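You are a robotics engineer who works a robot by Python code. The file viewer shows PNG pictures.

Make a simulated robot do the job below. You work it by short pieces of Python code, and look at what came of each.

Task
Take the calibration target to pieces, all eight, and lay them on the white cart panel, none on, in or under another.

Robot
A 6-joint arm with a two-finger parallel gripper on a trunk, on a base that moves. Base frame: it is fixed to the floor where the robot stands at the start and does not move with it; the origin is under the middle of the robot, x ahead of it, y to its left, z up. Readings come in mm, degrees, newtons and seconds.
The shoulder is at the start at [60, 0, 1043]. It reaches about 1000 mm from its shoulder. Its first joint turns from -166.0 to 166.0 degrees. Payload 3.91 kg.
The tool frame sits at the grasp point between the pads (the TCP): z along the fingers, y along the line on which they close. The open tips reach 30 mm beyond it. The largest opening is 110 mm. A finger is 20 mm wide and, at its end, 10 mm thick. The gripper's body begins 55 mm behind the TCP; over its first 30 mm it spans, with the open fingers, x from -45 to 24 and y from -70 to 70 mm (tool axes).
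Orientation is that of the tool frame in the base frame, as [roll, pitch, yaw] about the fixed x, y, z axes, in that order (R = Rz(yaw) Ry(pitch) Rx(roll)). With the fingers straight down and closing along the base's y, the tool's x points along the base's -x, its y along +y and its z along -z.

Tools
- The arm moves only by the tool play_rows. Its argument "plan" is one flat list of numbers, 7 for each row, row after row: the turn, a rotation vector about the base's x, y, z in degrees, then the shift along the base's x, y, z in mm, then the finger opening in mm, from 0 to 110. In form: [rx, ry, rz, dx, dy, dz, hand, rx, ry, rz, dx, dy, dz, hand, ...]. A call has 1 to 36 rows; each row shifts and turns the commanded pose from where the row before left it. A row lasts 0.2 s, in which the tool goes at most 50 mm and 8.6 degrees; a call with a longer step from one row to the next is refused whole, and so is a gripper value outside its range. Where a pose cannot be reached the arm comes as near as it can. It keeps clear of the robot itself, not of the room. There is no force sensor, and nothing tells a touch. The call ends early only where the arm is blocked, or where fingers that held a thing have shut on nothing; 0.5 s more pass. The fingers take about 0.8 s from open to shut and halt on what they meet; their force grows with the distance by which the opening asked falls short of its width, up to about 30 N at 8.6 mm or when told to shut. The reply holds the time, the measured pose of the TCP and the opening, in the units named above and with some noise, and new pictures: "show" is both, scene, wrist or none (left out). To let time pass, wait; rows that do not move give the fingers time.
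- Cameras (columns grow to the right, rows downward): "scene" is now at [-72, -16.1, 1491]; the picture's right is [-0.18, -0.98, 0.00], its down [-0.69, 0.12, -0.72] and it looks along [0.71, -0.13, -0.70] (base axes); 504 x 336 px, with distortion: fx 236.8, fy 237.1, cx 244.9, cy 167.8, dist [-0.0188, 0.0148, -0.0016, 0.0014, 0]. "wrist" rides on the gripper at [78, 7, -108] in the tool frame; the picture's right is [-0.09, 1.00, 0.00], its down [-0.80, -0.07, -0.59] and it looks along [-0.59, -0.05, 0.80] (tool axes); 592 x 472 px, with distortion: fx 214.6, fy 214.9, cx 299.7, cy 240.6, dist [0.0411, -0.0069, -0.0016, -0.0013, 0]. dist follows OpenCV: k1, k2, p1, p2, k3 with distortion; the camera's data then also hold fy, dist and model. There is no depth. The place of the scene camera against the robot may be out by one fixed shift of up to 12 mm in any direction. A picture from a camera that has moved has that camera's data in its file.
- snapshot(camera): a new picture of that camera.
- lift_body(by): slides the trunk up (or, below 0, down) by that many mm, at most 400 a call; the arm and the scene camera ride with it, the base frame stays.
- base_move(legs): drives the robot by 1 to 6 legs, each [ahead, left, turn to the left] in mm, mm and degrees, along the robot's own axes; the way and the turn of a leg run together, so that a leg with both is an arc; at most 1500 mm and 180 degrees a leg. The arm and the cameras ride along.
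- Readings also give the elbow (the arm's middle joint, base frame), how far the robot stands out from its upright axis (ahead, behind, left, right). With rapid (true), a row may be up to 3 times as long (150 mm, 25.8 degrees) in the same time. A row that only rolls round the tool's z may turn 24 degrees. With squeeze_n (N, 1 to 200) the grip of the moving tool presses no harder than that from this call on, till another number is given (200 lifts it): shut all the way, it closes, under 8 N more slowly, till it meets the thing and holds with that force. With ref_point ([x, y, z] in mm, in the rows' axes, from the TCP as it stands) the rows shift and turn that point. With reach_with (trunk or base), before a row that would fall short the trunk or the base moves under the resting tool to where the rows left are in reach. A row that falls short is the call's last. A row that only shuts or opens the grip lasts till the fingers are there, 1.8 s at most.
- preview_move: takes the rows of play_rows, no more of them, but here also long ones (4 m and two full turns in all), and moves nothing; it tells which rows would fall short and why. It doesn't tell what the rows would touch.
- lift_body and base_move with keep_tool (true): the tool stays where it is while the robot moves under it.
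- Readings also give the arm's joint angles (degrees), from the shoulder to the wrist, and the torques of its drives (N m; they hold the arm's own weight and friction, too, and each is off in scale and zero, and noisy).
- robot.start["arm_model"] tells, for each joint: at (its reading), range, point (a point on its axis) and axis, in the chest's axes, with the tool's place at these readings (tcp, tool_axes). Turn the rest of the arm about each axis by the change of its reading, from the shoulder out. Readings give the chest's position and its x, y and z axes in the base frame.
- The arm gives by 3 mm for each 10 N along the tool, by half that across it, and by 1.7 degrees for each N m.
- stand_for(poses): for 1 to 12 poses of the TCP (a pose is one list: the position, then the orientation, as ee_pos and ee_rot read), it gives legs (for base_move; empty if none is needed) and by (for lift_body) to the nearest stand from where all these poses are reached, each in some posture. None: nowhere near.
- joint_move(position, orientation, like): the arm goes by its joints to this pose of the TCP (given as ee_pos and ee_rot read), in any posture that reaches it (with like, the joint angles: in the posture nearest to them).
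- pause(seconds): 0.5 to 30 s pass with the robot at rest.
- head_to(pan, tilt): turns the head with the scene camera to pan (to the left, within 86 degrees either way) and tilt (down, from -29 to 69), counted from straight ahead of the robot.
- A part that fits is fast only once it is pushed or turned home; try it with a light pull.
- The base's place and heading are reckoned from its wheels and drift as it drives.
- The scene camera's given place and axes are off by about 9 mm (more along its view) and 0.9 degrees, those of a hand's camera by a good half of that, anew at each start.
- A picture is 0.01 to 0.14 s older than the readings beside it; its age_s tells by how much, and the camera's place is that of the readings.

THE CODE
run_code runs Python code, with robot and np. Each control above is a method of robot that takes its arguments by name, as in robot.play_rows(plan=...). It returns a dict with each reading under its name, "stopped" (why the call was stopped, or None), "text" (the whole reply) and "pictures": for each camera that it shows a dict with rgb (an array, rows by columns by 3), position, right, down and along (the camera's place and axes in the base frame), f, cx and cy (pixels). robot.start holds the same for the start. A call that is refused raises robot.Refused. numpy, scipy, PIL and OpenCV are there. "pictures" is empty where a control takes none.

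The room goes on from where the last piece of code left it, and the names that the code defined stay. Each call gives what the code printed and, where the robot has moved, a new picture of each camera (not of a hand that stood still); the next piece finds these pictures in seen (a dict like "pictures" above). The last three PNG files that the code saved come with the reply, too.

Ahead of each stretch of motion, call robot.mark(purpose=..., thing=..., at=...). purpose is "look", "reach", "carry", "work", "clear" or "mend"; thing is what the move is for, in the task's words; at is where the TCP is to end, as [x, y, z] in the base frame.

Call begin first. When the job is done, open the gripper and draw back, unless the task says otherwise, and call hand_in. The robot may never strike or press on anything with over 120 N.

Request:
begin()

```text
The code runs in /workdir/runs/start0.
time: 0.0
ee_pos: [249.8, 406.1, 1177.0]
ee_rot: [-180.0, 0.0, 179.9]
opening: 110.1
joint angles: [-73.2, 18.6, 0.0, 77.0, 0.0, 84.4, 73.2]
joint torques: [-1.11, -14.1, -1.41, -8.61, -0.91, -0.17, -0.15]
elbow: [85.9, 84.1, 1466.4]
trunk travel left (down, up): [-458.0, 82.0]
robot x, y, heading: [2.0, -2.1, 0.0]
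stands out: [295.0, 280.0, 477.0, 280.0]
chest position: [-0.1, 0.5, 1042.9]
chest axes: [[1.0, 0.0, 0.0001], [0.0, 1.0, -0.0012], [-0.0001, 0.0012, 1.0]]
head pan, tilt: [-10.4, 44.2]
at 0 s; pictures: scene, wrist
```

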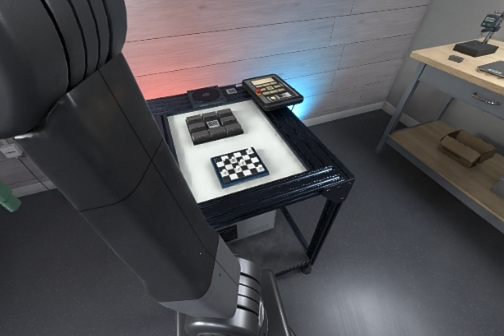

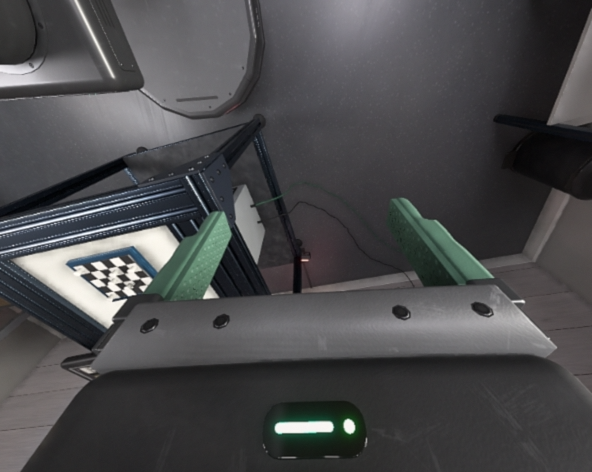

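```python
import numpy as np, cv2
from PIL import Image
s=robot.start
print({k:v for k,v in s.items() if k not in('pictures',)})
for k,p in s['pictures'].items():
    print(k,{a:b for a,b in p.items() if a!='rgb'})
def crop(p,box,sc,name):
    im=Image.fromarray(p['rgb']).crop(box)
    im=im.resize((im.width*sc,im.height*sc),Image.BICUBIC); im.save(name)
crop(s['pictures']['scene'],(150,65,370,235),5,'a.png')
crop(s['pictures']['wrist'],(0,200,220,370),5,'b.png')
```

```text
{'stopped': None, 'text': 'time: 0.0\nee_pos: [249.8, 406.1, 1177.0]\nee_rot: [-180.0, 0.0, 179.9]\nopening: 110.1\njoint angles: [-73.2, 18.6, 0.0, 77.0, 0.0, 84.4, 73.2]\njoint torques: [-1.11, -14.1, -1.41, -8.61, -0.91, -0.17, -0.15]\nelbow: [85.9, 84.1, 1466.4]\ntrunk travel left (down, up): [-458.0, 82.0]\nrobot x, y, heading: [2.0, -2.1, 0.0]\nstands out: [295.0, 280.0, 477.0, 280.0]\nchest position: [-0.1, 0.5, 1042.9]\nchest axes: [[1.0, 0.0, 0.0001], [0.0, 1.0, -0.0012], [-0.0001, 0.0012, 1.0]]\nhead pan, tilt: [-10.4, 44.2]', 'time': 0.0, 'ee_pos': [249.8, 406.1, 1177.0], 'ee_rot': [-180.0, 0.0, 179.9], 'opening': 110.1, 'joint angles': [-73.2, 18.6, 0.0, 77.0, 0.0, 84.4, 73.2], 'joint torques': [-1.11, -14.1, -1.41, -8.61, -0.91, -0.17, -0.15], 'elbow': [85.9, 84.1, 1466.4], 'trunk travel left (down, up)': [-458.0, 82.0], 'robot x, y, heading': [2.0, -2.1, 0.0], 'stands out': [295.0, 280.0, 477.0, 280.0], 'chest position': [-0.1, 0.5, 1042.9], 'chest axes': [[1.0, 0.0, 0.0001], [0.0, 1.0, -0.0012], [-0.0001, 0.0012, 1.0]], 'head pan, tilt': [-10.4, 44.2], 'arm_model': {'at': [-73.24, 18.58, 0.0, 77.01, -0.01, 84.41, 73.24], 'range': [[-164.0, 164.0], [-84.0, 118.0], [0.0, 0.0], [2.0, 152.0], [-164.0, 164.0], [-115.0, 115.0], [-172.0, 172.0]], 'point': [[60.1, -1.0, -179.9], [60.1, -1.2,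 0.1], [71.9, 38.0, 122.4], [85.9, 84.1, 423.7], [117.6, 189.3, 362.9], [250.1, 403.8, 339.3], [250.1, 403.9, 269.3]], 'axis': [[-0.0001, 0.0012, -1.0], [-0.9575, 0.2883, 0.0004], [0.0, 0.0, 0.0], [-0.9575, 0.2883, 0.0004], [0.2869, 0.9531, -0.0962], [-0.9575, 0.2883, 0.0003], [0.0, 0.0012, -1.0]], 'slides': [False, False, False, False, False, False, False], 'tcp': [250.1, 404.1, 134.3], 'tool_axes': [[-1.0, -0.0002, 0.0], [-0.0002, 1.0, 0.0012], [0.0, 0.0012, -1.0]]}}
scene {'position': array([ -72. ,  -16.1, 1491. ]), 'right': array([-0.1799, -0.9837,  0.0012]), 'down': array([-0.6854,  0.1245, -0.7174]), 'along': array([ 0.7055, -0.1299, -0.6967]), 'f': 236.8, 'cx': 244.9, 'cy': 167.8, 'fy': 237.1, 'dist': array([-0.0188,  0.0148, -0.0016,  0.0014,  0.    ]), 'model': 'radial', 'age_s': 0.051}
wrist {'position': array([ 174. ,  414. , 1283.9]), 'right': array([ 0.0878,  0.9961, -0.0017]), 'down': array([ 0.8   , -0.0695,  0.5959]), 'along': array([ 0.5935, -0.0536, -0.803 ]), 'f': 214.6, 'cx': 299.7, 'cy': 240.6, 'fy': 214.9, 'dist': array([ 0.0411, -0.0069, -0.0016, -0.0013,  0.    ]), 'model': 'radial', 'age_s': 0.036}
at 0 s; pictures: a.png, b.png
```

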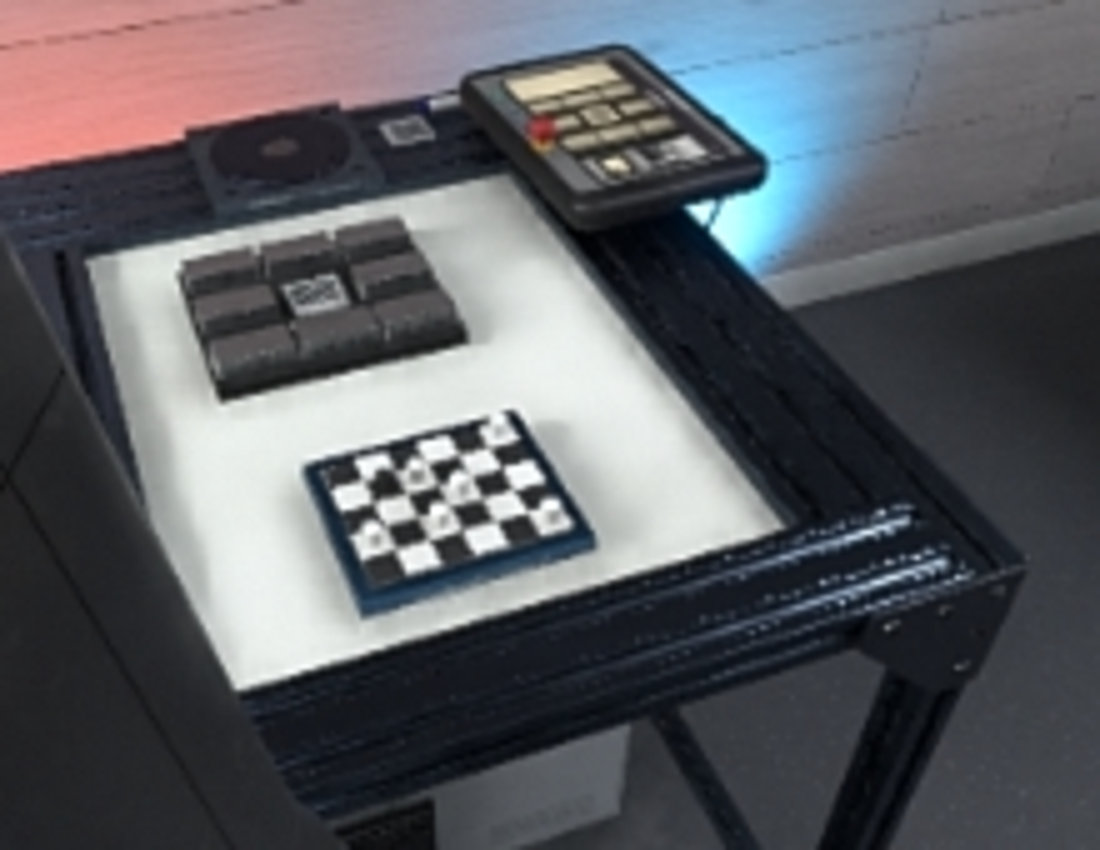

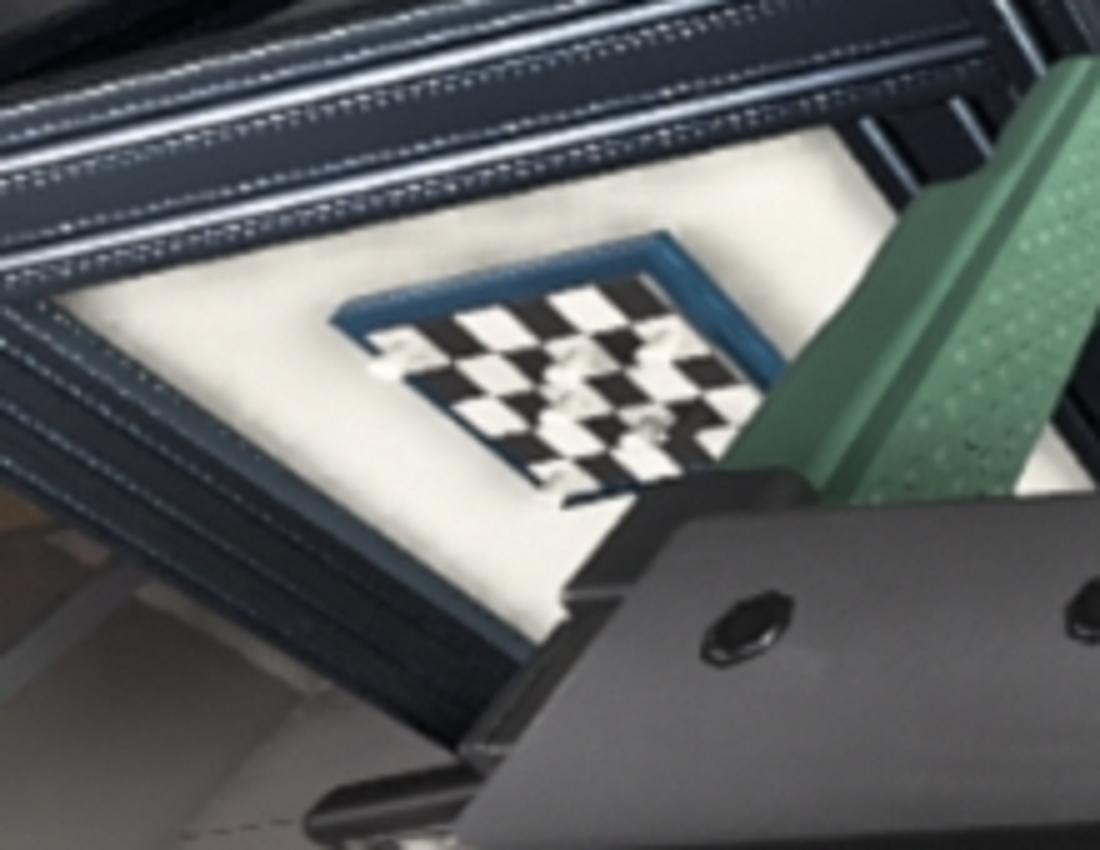

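```python
from scipy.spatial.transform import Rotation as Rot
from scipy.optimize import least_squares
def K(p): return np.array([[p['f'],0,p['cx']],[0,p.get('fy',p['f']),p['cy']],[0,0,1.]])
def RC(p):
    R=np.array([p['right'],p['down'],p['along']],float).T
    u,_,vt=np.linalg.svd(R); return u@vt
def ray(p,uv):
    n=cv2.undistortPoints(np.array([[uv]],float),K(p),np.array(p['dist'],float))[0,0]
    d=RC(p)@np.array([n[0],n[1],1.]); return np.array(p['position'],float),d/np.linalg.norm(d)
def onz(p,uv,z):
    o,d=ray(p,uv); return o+d*(z-o[2])/d[2]
def proj(p,X):
    X=np.atleast_2d(np.array(X,float)); Xc=(X-np.array(p['position']))@RC(p)
    return cv2.projectPoints(Xc,np.zeros(3),np.zeros(3),K(p),np.array(p['dist'],float))[0][:,0]
def tri(obs):
    A=np.zeros((3,3));b=np.zeros(3);rs=[]
    for p,uv in obs:
        o,d=ray(p,uv);M=np.eye(3)-np.outer(d,d);A+=M;b+=M@o;rs.append((o,M))
    X=np.linalg.solve(A,b);return X,[float(np.linalg.norm(M@(X-o))) for o,M in rs]
S0=s['pictures']['scene'];W0=s['pictures']['wrist']
fs=lambda x,y:(150+x/5-.5,65+y/5-.5); fw=lambda x,y:(x/5-.5,200+y/5-.5)
np.set_printoptions(precision=1,suppress=True)
for a,b in [((785,527),(50,295)),((360,598),(668,238)),((596,530),(331,320)),((371,590),(644,276)),((511,408),(562,508))]:
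    print(tri([(S0,fs(*a)),(W0,fw(*b))]))
def avg(cam,n=8):
    ps=[robot.snapshot(camera=cam)['pictures'][cam] for i in range(n)]
    p=dict(ps[-1]); p['rgb']=np.mean([q['rgb'].astype(float) for q in ps],0).round().astype(np.uint8)
    for k in('position','right','down','along'): p[k]=np.mean([q[k] for q in ps],0)
    return p
S0a=avg('scene',8)
crop(S0a,(200,138,280,195),14,'a.png')
crop(S0a,(178,98,258,155),14,'b.png')
```

```text
(array([ 495.9, -354.6,  861.3]), [12.416298128716061, 12.416298128715878])
(array([485.9, -34.6, 859.2]), [10.93442820044031, 10.934428200440172])
(array([ 512. , -212.7,  871.9]), [9.483831165105322, 9.483831165105256])
(array([493.6, -44.1, 867.9]), [3.9306700507668015, 3.930670050766858])
(array([ 655.7, -178.7,  878.6]), [8.15609465548776, 8.156094655487752])
at 0 s; pictures: a.png, b.png
```

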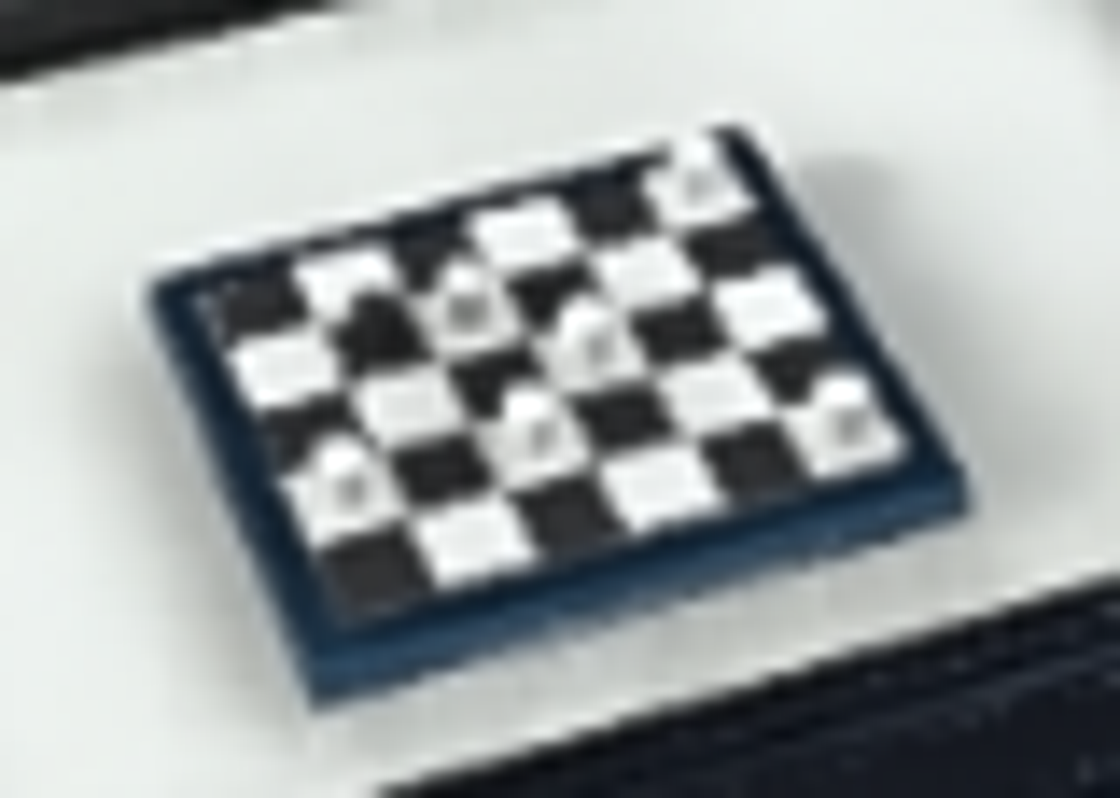

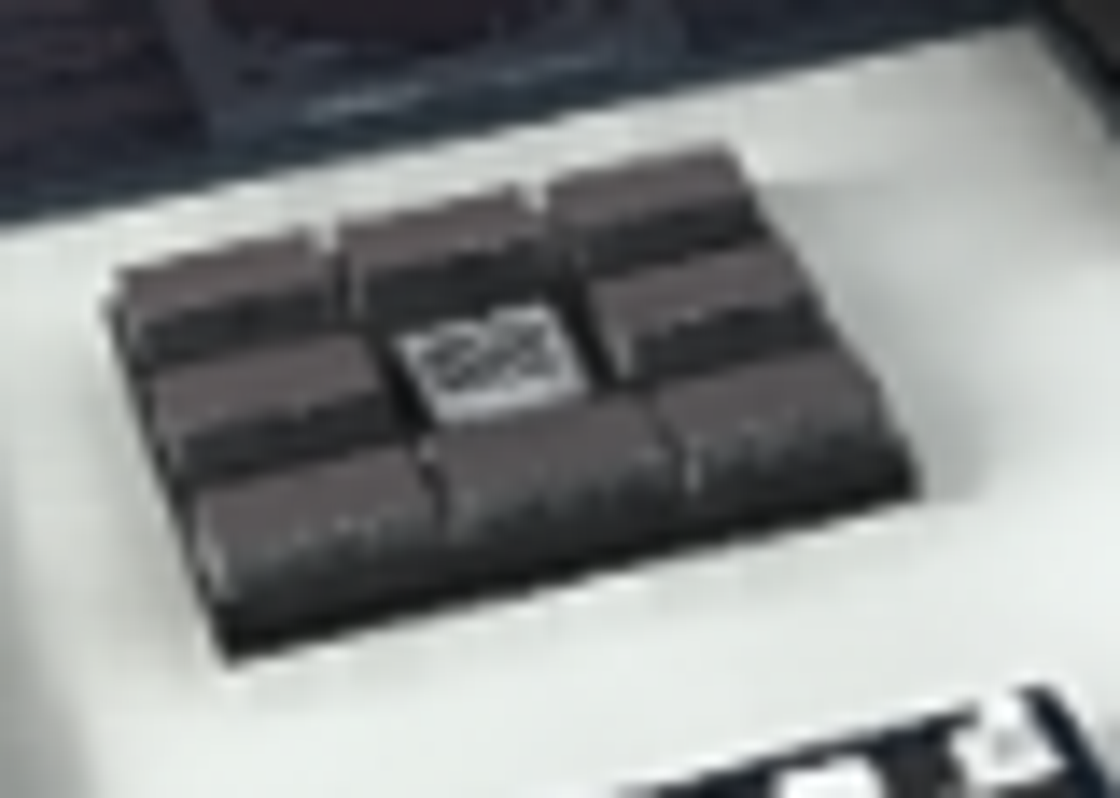

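```python
def ortho(p,z,x0,x1,y0,y1,sc,grid=50,name=None):
    # up = +x, left = +y
    xs=np.arange(x1,x0,-1/sc);ys=np.arange(y1,y0,-1/sc)
    X,Y=np.meshgrid(xs,ys,indexing='ij')
    P=np.stack([X,Y,np.full_like(X,z)],-1).reshape(-1,3)
    Xc=(P-np.array(p['position']))@RC(p); a=Xc[:,0]/Xc[:,2];b=Xc[:,1]/Xc[:,2];r2=a*a+b*b
    k1,k2,p1,p2,k3=p['dist'];f=1+k1*r2+k2*r2*r2
    u=p['f']*(a*f+2*p1*a*b+p2*(r2+2*a*a))+p['cx'];v=p['fy']*(b*f+p1*(r2+2*b*b)+2*p2*a*b)+p['cy']
    bad=(Xc[:,2]<=0)|(r2>4.5);u[bad]=-10
    im=cv2.remap(p['rgb'],u.reshape(X.shape).astype(np.float32),v.reshape(X.shape).astype(np.float32),cv2.INTER_CUBIC)
    if grid:
        for x in np.arange(np.ceil(x0/grid)*grid,x1,grid):
            r=int(round((x1-x)*sc));im[r:r+1,::3]=(255,0,0);cv2.putText(im,str(int(x)),(2,r-2),0,.4,(255,128,0),1)
        for y in np.arange(np.ceil(y0/grid)*grid,y1,grid):
            c=int(round((y1-y)*sc));im[::3,c:c+1]=(255,0,0);cv2.putText(im,str(int(y)),(c+2,12),0,.4,(255,128,0),1)
    if name: Image.fromarray(im).save(name)
    return im
ortho(S0a,855,350,1200,-500,250,1.2,name='a.png')
W0a=avg('wrist',8)
ortho(W0a,870,450,720,-260,20,3.5,name='b.png')
ortho(S0a,870,450,720,-260,20,3.5,name='c.png')
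```

```text
at 0 s; pictures: a.png, b.png, c.png
```

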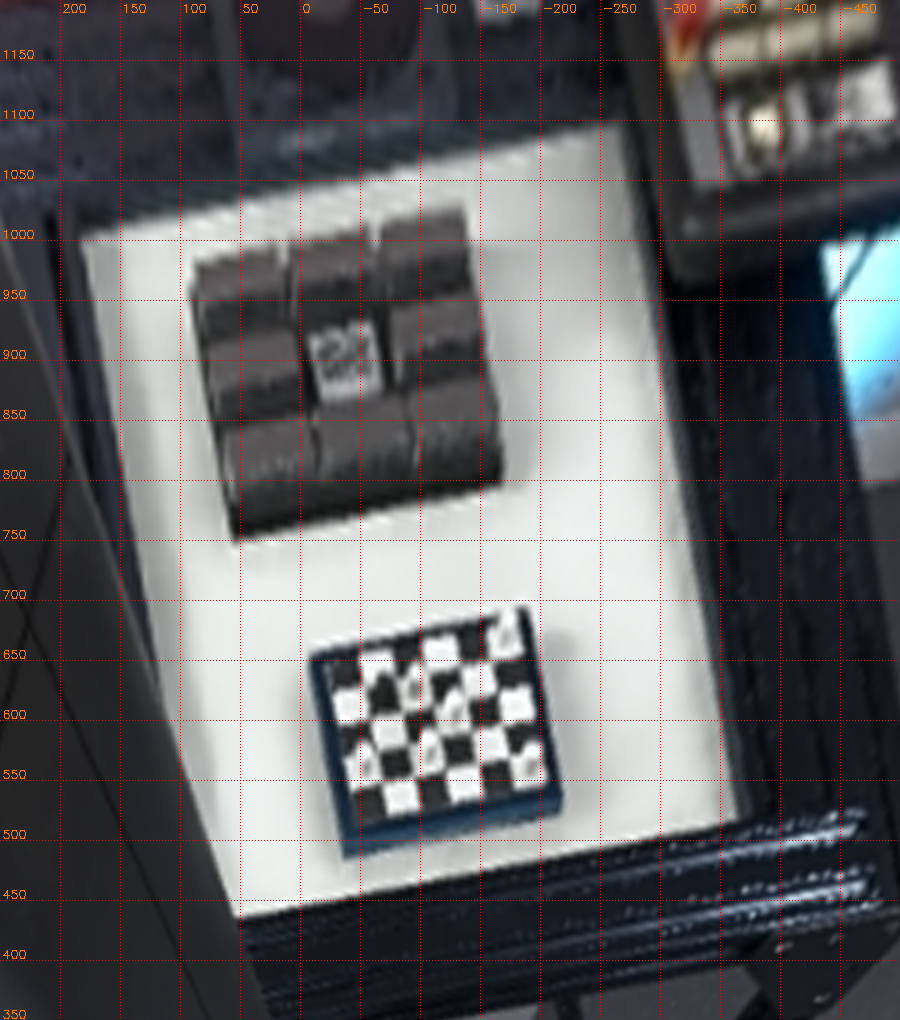

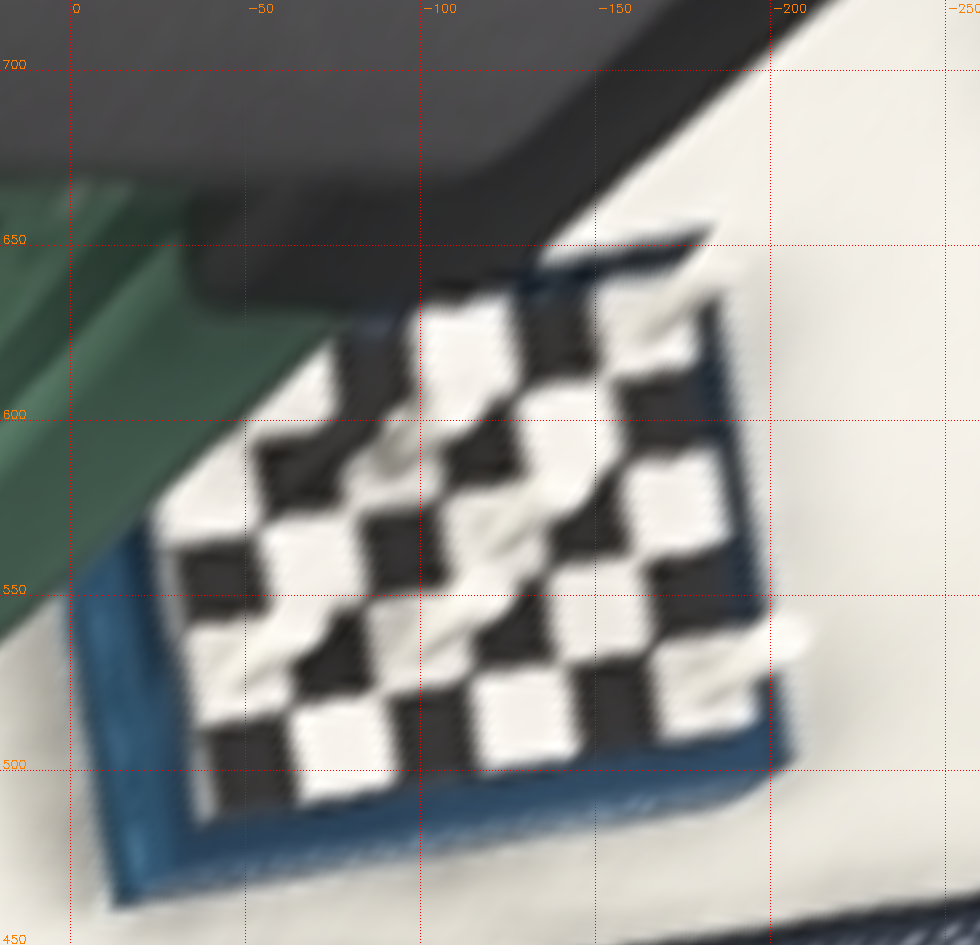

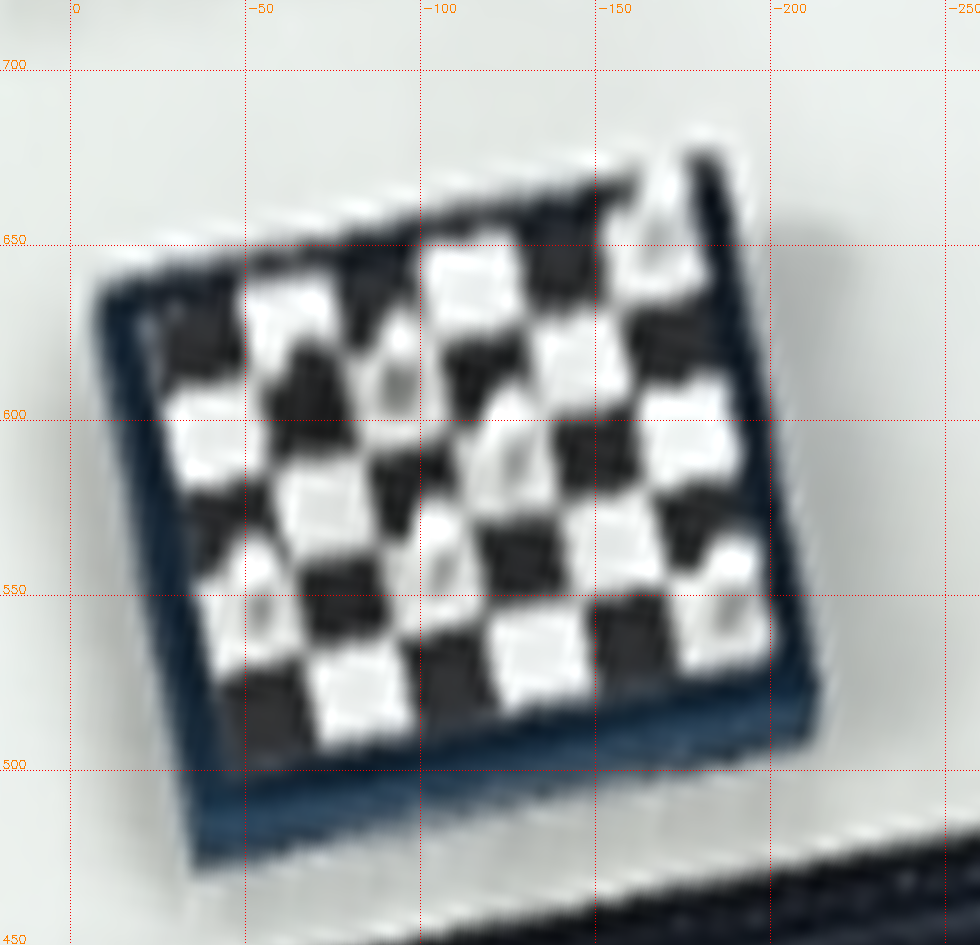

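```python
def Rtool(yaw): return Rot.from_euler('xyz',[180,0,180+yaw],degrees=True)
cur={'p':np.array(s['ee_pos'],float),'yaw':-0.1,'h':110.}
def ease(n):
    t=np.linspace(0,1,2001); a=min(.5,max(.18,2.0/n))
    v=np.minimum(1,np.minimum(t/a,(1-t)/a)); v=np.sin(v*np.pi/2)+1e-6
    c=np.cumsum(v);c=(c-c[0])/(c[-1]-c[0]); return np.interp(np.arange(1,n+1)/n,t,c)
def rows_from(P,Y,H):
    out=[];p=cur['p'].copy();y=cur['yaw']
    for q,yy,h in zip(P,Y,H):
        out+= [0,0,float(yy-y),*map(float,q-p),float(h)];p=np.array(q,float);y=yy
    return out
def play(P,Y,H,**kw):
    global last
    r=robot.play_rows(plan=rows_from(P,Y,H),**kw)
    cur['p']=np.array(P[-1],float);cur['yaw']=Y[-1];cur['h']=H[-1];last=r
    print('t',r['time'],'cmd',cur['p'],round(cur['yaw'],1),'meas',r['ee_pos'],r['ee_rot'],'open',r['opening'],'stop',r['stopped'])
    return r
def line_plan(p,yaw=None,h=None,step=45):
    p=np.array(p,float);yaw=cur['yaw'] if yaw is None else yaw;h=cur['h'] if h is None else h
    L=np.linalg.norm(p-cur['p']);A=abs(yaw-cur['yaw'])
    for n in range(1,37):
        e=ease(n);m=np.diff(np.r_[0,e]).max()
        if m*L<=step and m*A<=8.2:break
    return [cur['p']+(p-cur['p'])*t for t in e],[cur['yaw']+(yaw-cur['yaw'])*t for t in e],[cur['h']+(h-cur['h'])*t for t in e]
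pl=line_plan([580,-115,985],11,110)
print(len(pl[0]),robot.preview_move(plan=rows_from(*pl))['text'])
robot.mark(purpose='reach',thing='calibration target',at=[580,-115,985])
r=play(*pl);print(r['text'])
W1=avg('wrist',8)
crop(W1,(140,20,460,280),4,'a.png')
ortho(W1,872,460,690,-230,0,4.5,name='b.png')
```

```text
17 every row is in reach
t 4.5 cmd [ 580. -115.  985.] 11.0 meas [578.9, -113.9, 986.0] [-179.9, 0.0, -169.1] open 110.1 stop None
time: 4.5
ee_pos: [578.9, -113.9, 986.0]
ee_rot: [-179.9, 0.0, -169.1]
opening: 110.1
joint angles: [5.4, 39.3, 0.0, 79.3, 0.0, 61.3, -16.4]
joint torques: [-1.35, -20.85, -1.26, -6.61, -0.86, -0.24, -0.1]
elbow: [294.2, -24.0, 1409.4]
joints allow a turn about the tool's z of: [190.0, -150.0]
trunk travel left (down, up): [-458.0, 82.0]
robot x, y, heading: [2.0, -2.1, 0.0]
stands out: [631.0, 280.0, 280.0, 280.0]
chest position: [0.3, 0.3, 1042.4]
chest axes: [[1.0, 0.0, -0.0013], [0.0, 1.0, 0.0002], [0.0013, -0.0002, 1.0]]
head pan, tilt: [-10.4, 44.2]
at 4 s; pictures: scene, wrist, a.png, b.png
```

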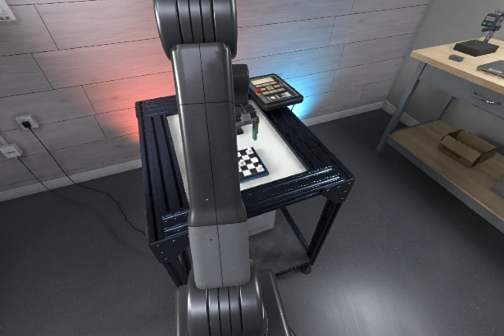

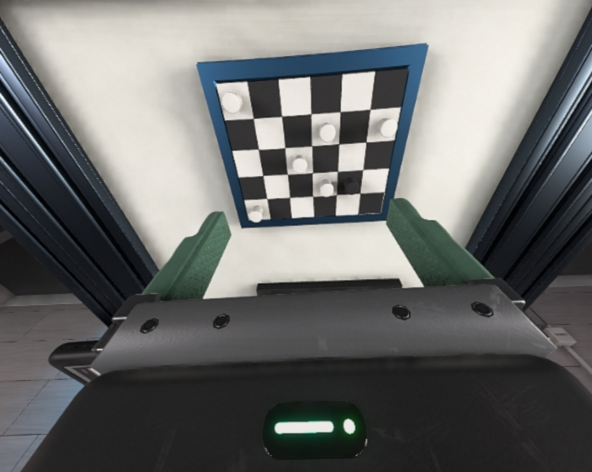

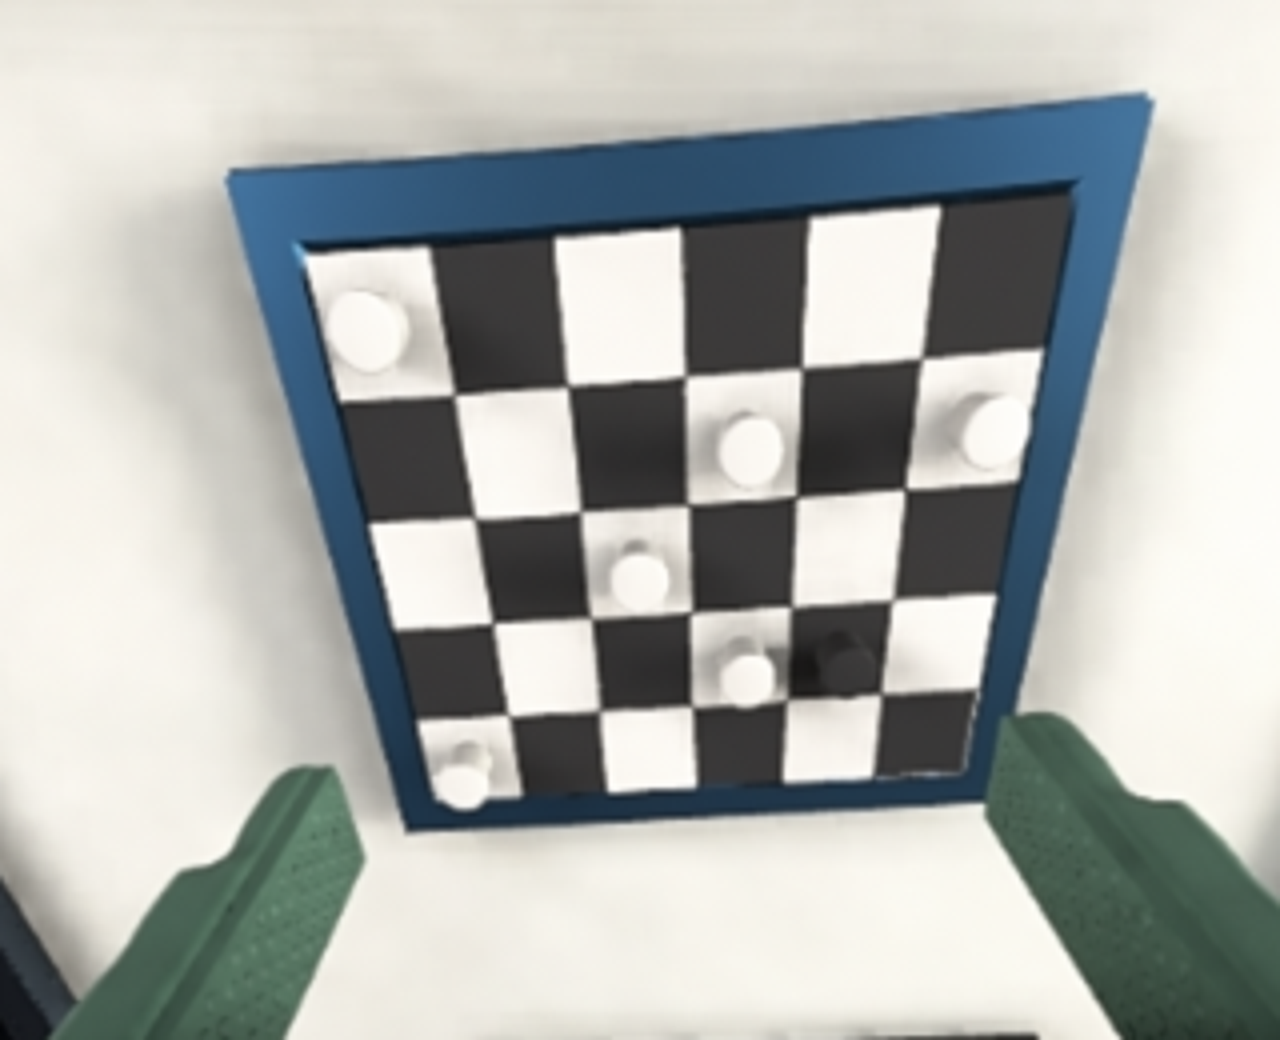

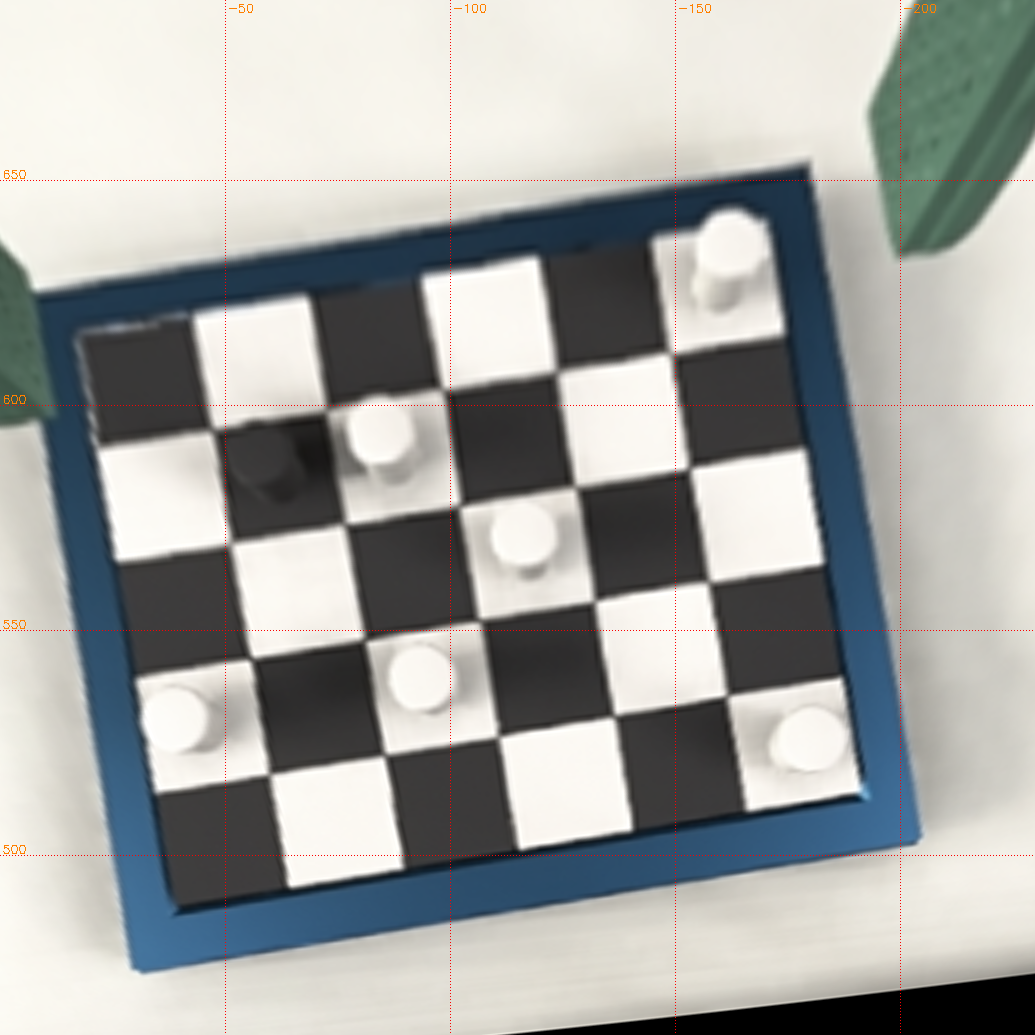

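```python
def avgf(cam,n=8):
    ps=[robot.snapshot(camera=cam)['pictures'][cam] for i in range(n)]
    p=dict(ps[-1]); p['rgbf']=np.mean([q['rgb'].astype(np.float32) for q in ps],0);p['rgb']=p['rgbf'].round().astype(np.uint8)
    for k in('position','right','down','along'): p[k]=np.mean([q[k] for q in ps],0)
    return p
W1=avgf('wrist',16)
def stretch(p,lo,hi):
    q=dict(p);q['rgb']=np.clip((p['rgbf']-lo)/(hi-lo)*255,0,255).astype(np.uint8);return q
crop(stretch(W1,20,85),(190,40,430,235),5,'a.png')
crop(stretch(W1,190,255),(190,40,430,235),5,'b.png')
```

```text
at 4 s; pictures: a.png, b.png
```

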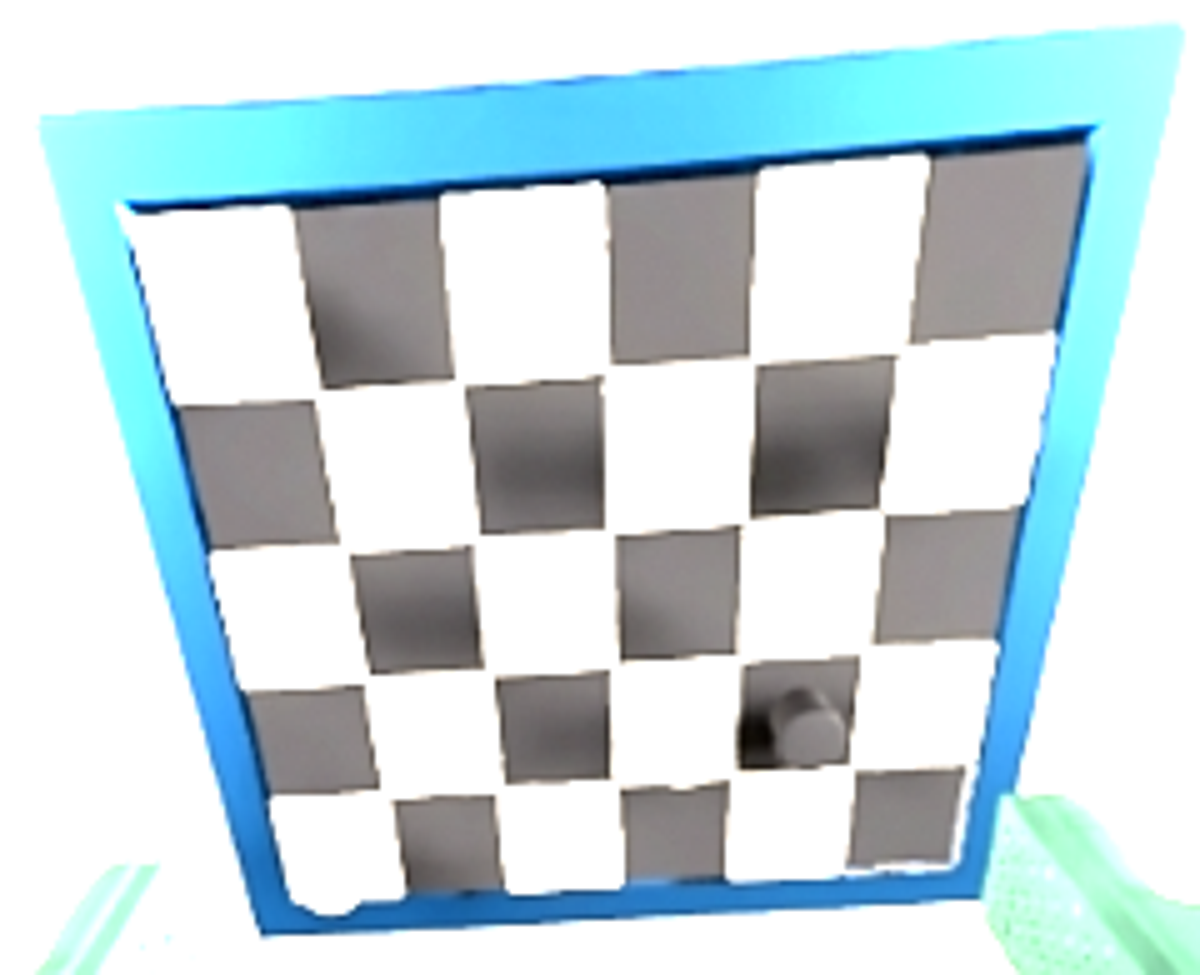

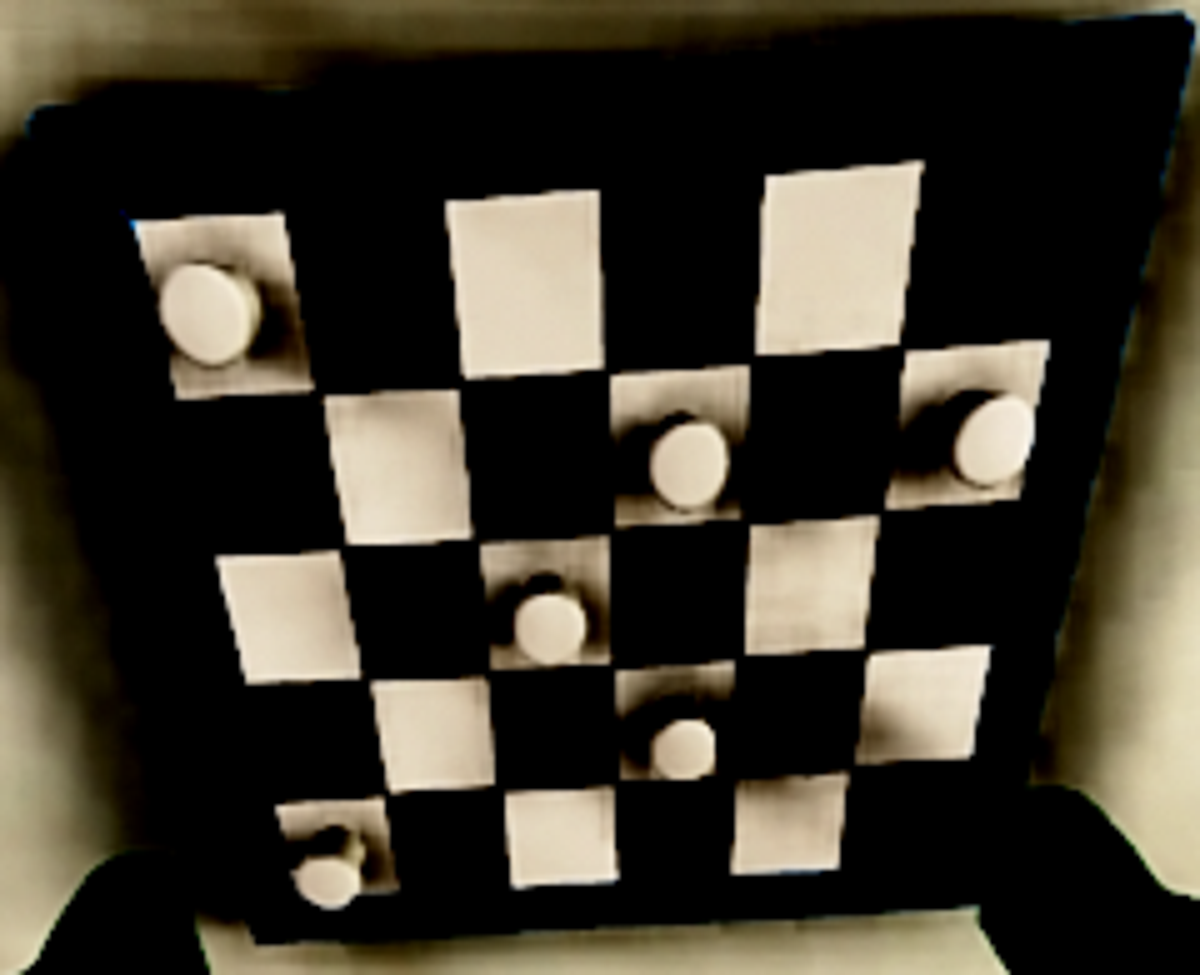

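```python
np.set_printoptions(precision=2,suppress=True)
def bpt(B,i,j,dz=0):
    # B: cx,cy,z,yaw,pitch ; i: 0..5 from near edge, j: 0..6 from left edge
    a=np.radians(B[3]);u=np.array([np.cos(a),np.sin(a),0]);v=np.array([np.sin(a),-np.cos(a),0])
    return np.array([B[0],B[1],B[2]+dz])+u*(i-2.5)*B[4]+v*(j-3)*B[4]
B=np.array([564.5,-104.5,872,9.3,26.])
def corners(p,B,ids,win=4,up=4):
    g=cv2.cvtColor(p['rgb'],cv2.COLOR_RGB2GRAY).astype(np.float32)
    g=cv2.resize(g,None,fx=up,fy=up,interpolation=cv2.INTER_CUBIC)
    uv=proj(p,[bpt(B,*k) for k in ids])
    c=((uv+.5)*up-.5).astype(np.float32).reshape(-1,1,2)
    c=cv2.cornerSubPix(g,c,(win*up,win*up),(-1,-1),(3,60,.001))
    return (c[:,0]+.5)/up-.5,uv
ids=[(i,j) for i in range(1,5) for j in range(1,6)]
c1,u1=corners(W1,B,ids);print(np.abs(c1-u1).max())
ids0=[(1,1),(1,2),(1,3),(1,4),(1,5),(2,5),(3,5),(4,5),(3,1),(2,4),(3,2)]
c0,u0=corners(W0a,B,ids0,win=2);print(c0-u0)
def res(x):
    return np.r_[(proj(W1,[bpt(x,*k) for k in ids])-c1).ravel(),(proj(W0a,[bpt(x,*k) for k in ids0])-c0).ravel()*.5]
o=least_squares(res,B,loss='soft_l1');print(o.x,np.std(o.fun[:40]),o.fun[40:]*2)
# free PnP for tilt
obj=np.array([[(i-2.5)*26,-(j-3)*26,0] for i,j in ids],float)
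ok,rv,tv=cv2.solvePnP(obj,c1.astype(float),K(W1),W1['dist'])
Rb=RC(W1)@cv2.Rodrigues(rv)[0];print(Rot.from_matrix(Rb).as_euler('xyz',degrees=True),W1['position']+RC(W1)@tv[:,0])
print(np.std(cv2.projectPoints(obj,rv,tv,K(W1),W1['dist'])[0][:,0]-c1))
crop(W1,(140,195,260,305),9,'a.png');crop(W1,(375,185,495,295),9,'b.png')
crop(stretch(W0a,0,255),(55,235,165,310),10,'c.png')
```

```text
1.3018020874816756
[[-0.8  -0.43]
 [-0.19 -0.32]
 [-0.64 -0.06]
 [-0.91 -0.5 ]
 [-0.64 -0.35]
 [-1.06 -0.48]
 [ 0.01  0.47]
 [-0.22 -0.31]
 [-0.59 -0.55]
 [-0.18 -0.15]
 [-0.35 -0.28]]
[ 564.57 -104.49  872.75    9.49   25.76] 0.17165701523155663 [ 0.46  0.75 -0.04  0.64  0.52  0.39  0.89  0.84  0.72  0.69  1.1   0.75
 -0.02 -0.26  0.19  0.45  0.21  0.73  0.12  0.41  0.07  0.46]
[ 0.05 -0.25  9.5 ] [ 565.2  -104.3   870.53]
0.16894435549138104
Traceback (most recent call last):
  File "code6", line 28, in <module>
    crop(stretch(W0a,0,255),(55,235,165,310),10,'c.png')
         ~~~~~~~^^^^^^^^^^^
  File "code5", line 9, in stretch
    q=dict(p);q['rgb']=np.clip((p['rgbf']-lo)/(hi-lo)*255,0,255).astype(np.uint8);return q
                                ~^^^^^^^^
KeyError: 'rgbf'
at 4 s; pictures: a.png, b.png
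```

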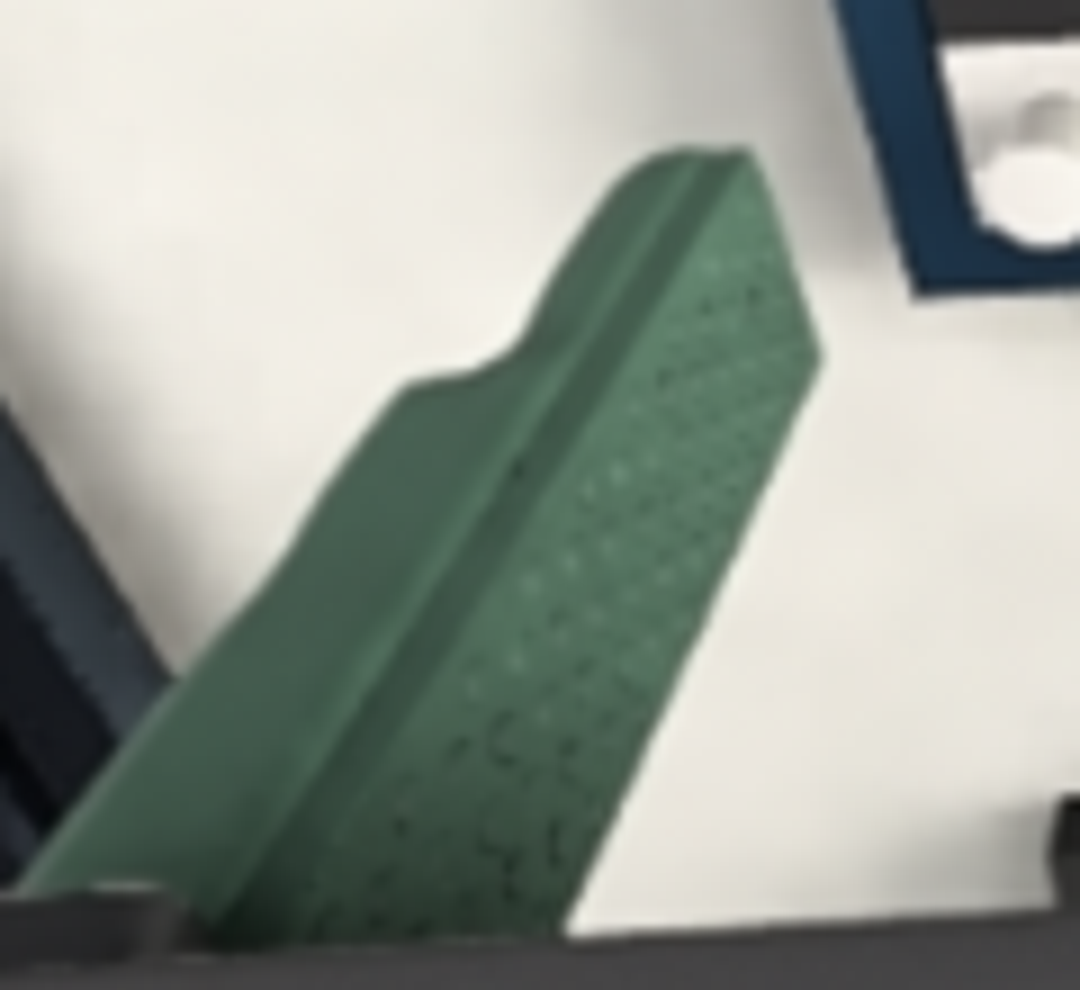

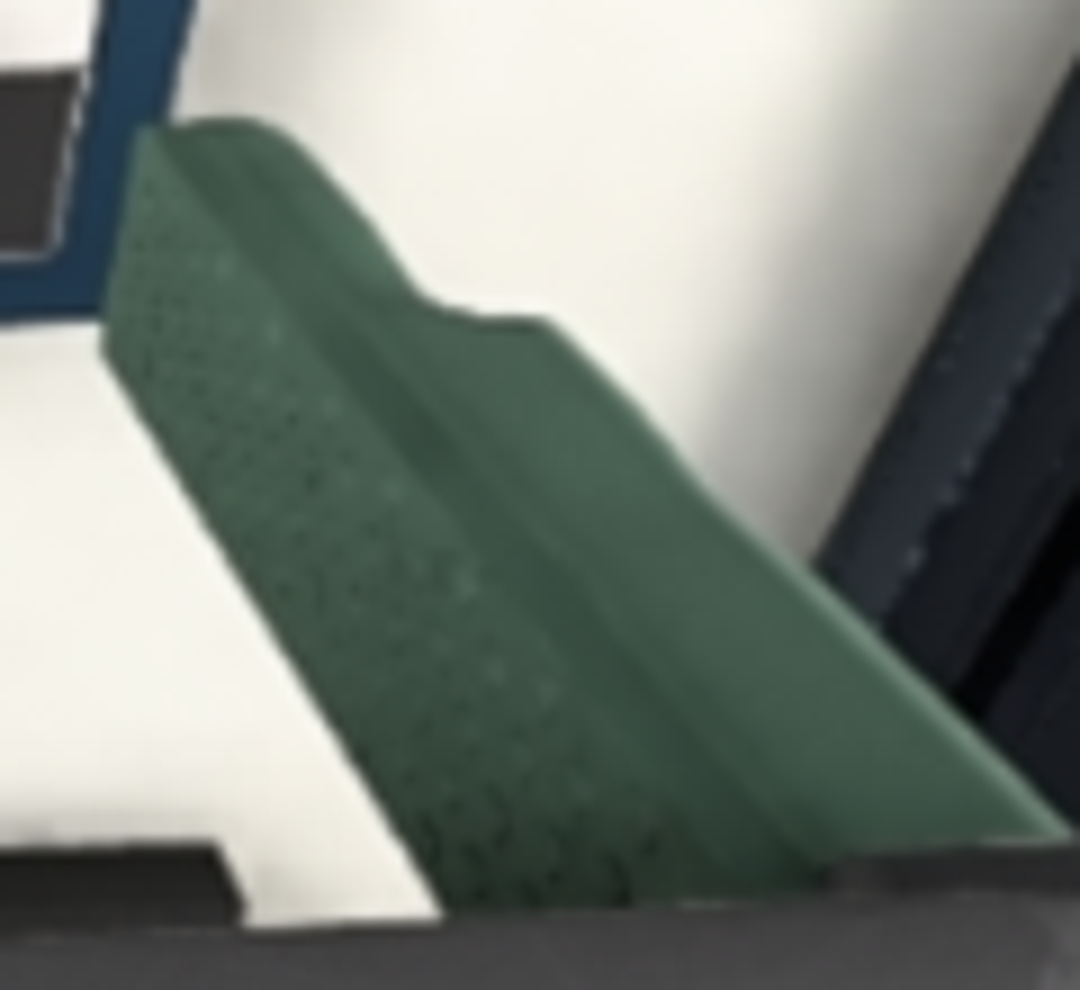

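```python
def avgf(cam,n=8):
    rs=[robot.snapshot(camera=cam) for i in range(n)];ps=[r['pictures'][cam] for r in rs]
    p=dict(ps[-1]); p['rgbf']=np.mean([q['rgb'].astype(np.float32) for q in ps],0);p['rgb']=p['rgbf'].round().astype(np.uint8)
    for k in('position','right','down','along'): p[k]=np.mean([q[k] for q in ps],0)
    if 'ee_pos' in rs[0]:
        p['ee']=np.mean([r['ee_pos'] for r in rs],0);p['Ree']=Rot.from_euler('xyz',[r['ee_rot'] for r in rs],degrees=True).mean().as_matrix();p['open']=np.mean([r['opening'] for r in rs])
    return p
W1=avgf('wrist',12);print(W1.keys())
if 'ee' not in W1:
    W1['ee']=np.array(last['ee_pos']);W1['Ree']=Rot.from_euler('xyz',last['ee_rot'],degrees=True).as_matrix()
tc=W1['Ree'].T@(W1['position']-W1['ee']);Rc=W1['Ree'].T@RC(W1);print(W1['ee'],tc,Rc)
tips=np.array([[10,-55,30],[-10,-55,30],[10,55,30],[-10,55,30.]])
obs=np.array([[140+750/9,195+147/9],[140+823/9,195+355/9],[375+140/9,185+125/9],[375+100/9,185+345/9]])-.5
print(proj(W1,tips@W1['Ree'].T+W1['ee']),obs)
for uv,t in zip(obs,tips):
    o,d=ray(W1,uv);o=W1['Ree'].T@(o-W1['ee']);d=W1['Ree'].T@d
    print(o+d*(30-o[2])/d[2])
f4=lambda x,y:(140+x/4-.5,20+y/4-.5)
knobs={'A':((1,0),f4(995,431)),'B':((1,2),f4(751,452)),'C':((0,5),f4(364,331)),'D':((2,3),f4(640,581)),'E':((3,1),f4(850,669)),'F':((3,2),f4(747,679)),'G':((4,5),f4(462,787))}
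B=np.array([564.9,-104.4,871.7,9.5,25.88])
for k,((i,j),uv) in knobs.items():
    o=least_squares(lambda h:proj(W1,bpt(B,i+.5,j+.5,h[0]))[0]-uv,[20.]);print(k,bpt(B,i+.5,j+.5),o.x,o.fun)
crop(W0a,(55,235,165,310),10,'c.png')
```

```text
dict_keys(['position', 'right', 'down', 'along', 'f', 'cx', 'cy', 'fy', 'dist', 'model', 'age_s', 'rgb', 'rgbf'])
[ 578.9 -113.9  986. ] [  76.37    5.15 -107.31] [[-0.09 -0.8  -0.59]
 [ 1.   -0.07 -0.05]
 [-0.   -0.59  0.8 ]]
[[222.72 206.13]
 [230.69 229.73]
 [380.75 193.59]
 [376.88 218.95]] [[222.83 210.83]
 [230.94 233.94]
 [390.06 198.39]
 [385.61 222.83]]
[  6.34 -56.05  30.  ]
[-13.85 -55.88  30.  ]
[ 5.81 61.85 30.  ]
[-13.98  61.87  30.  ]
A [528.7  -44.86 871.7 ] [14.74] [-0.49  0.88]
B [537.24 -95.91 871.7 ] [14.16] [-0.43  0.21]
C [ 524.53 -176.76  871.7 ] [14.02] [0.17 0.49]
D [ 567.04 -117.16  871.7 ] [13.06] [-0.46 -0.  ]
E [584.02 -61.84 871.7 ] [12.24] [-0.73  0.35]
F [588.29 -87.37 871.7 ] [13.88] [-0.28  0.07]
G [ 626.63 -159.67  871.7 ] [15.51] [0.04 0.01]
at 4 s; pictures: c.png
```

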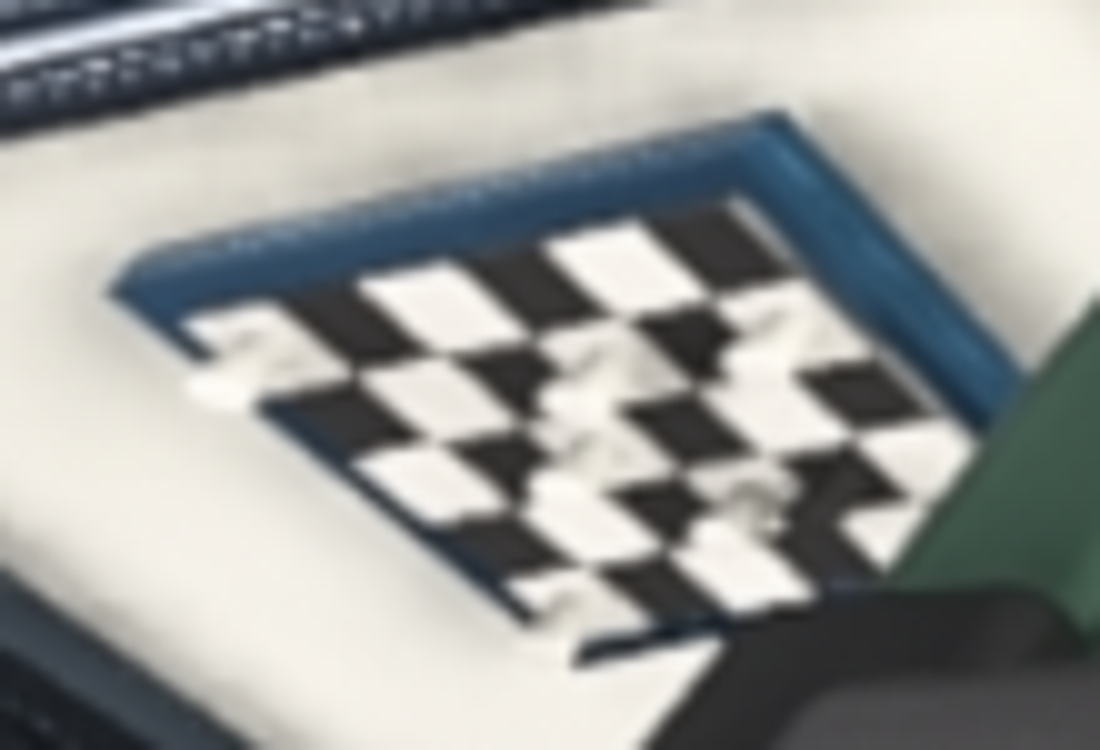

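```python
W1['ee']=np.array([580,-115,985.])
robot.mark(purpose='reach',thing='near right piece of the calibration target',at=[526,-181,900])
r=play(*line_plan([526,-181,936],9.5,32,step=25))
W2=avgf('wrist',12)
print(robot.snapshot(camera='wrist')['text'])
crop(W2,(240,165,370,295),8,'a.png')
crop(W2,(220,130,560,300),4,'b.png')
print(W2['position'],RC(W2))
```

```text
t 6.0 cmd [ 526. -181.  936.] 9.5 meas [523.3, -181.5, 935.8] [179.6, -0.1, -170.4] open 32.2 stop None
taken
[ 447.6 -189.5 1044.2] [[-0.08  0.8   0.59]
 [ 1.    0.06  0.05]
 [ 0.01  0.59 -0.81]]
at 6 s; pictures: scene, wrist, a.png, b.png
```

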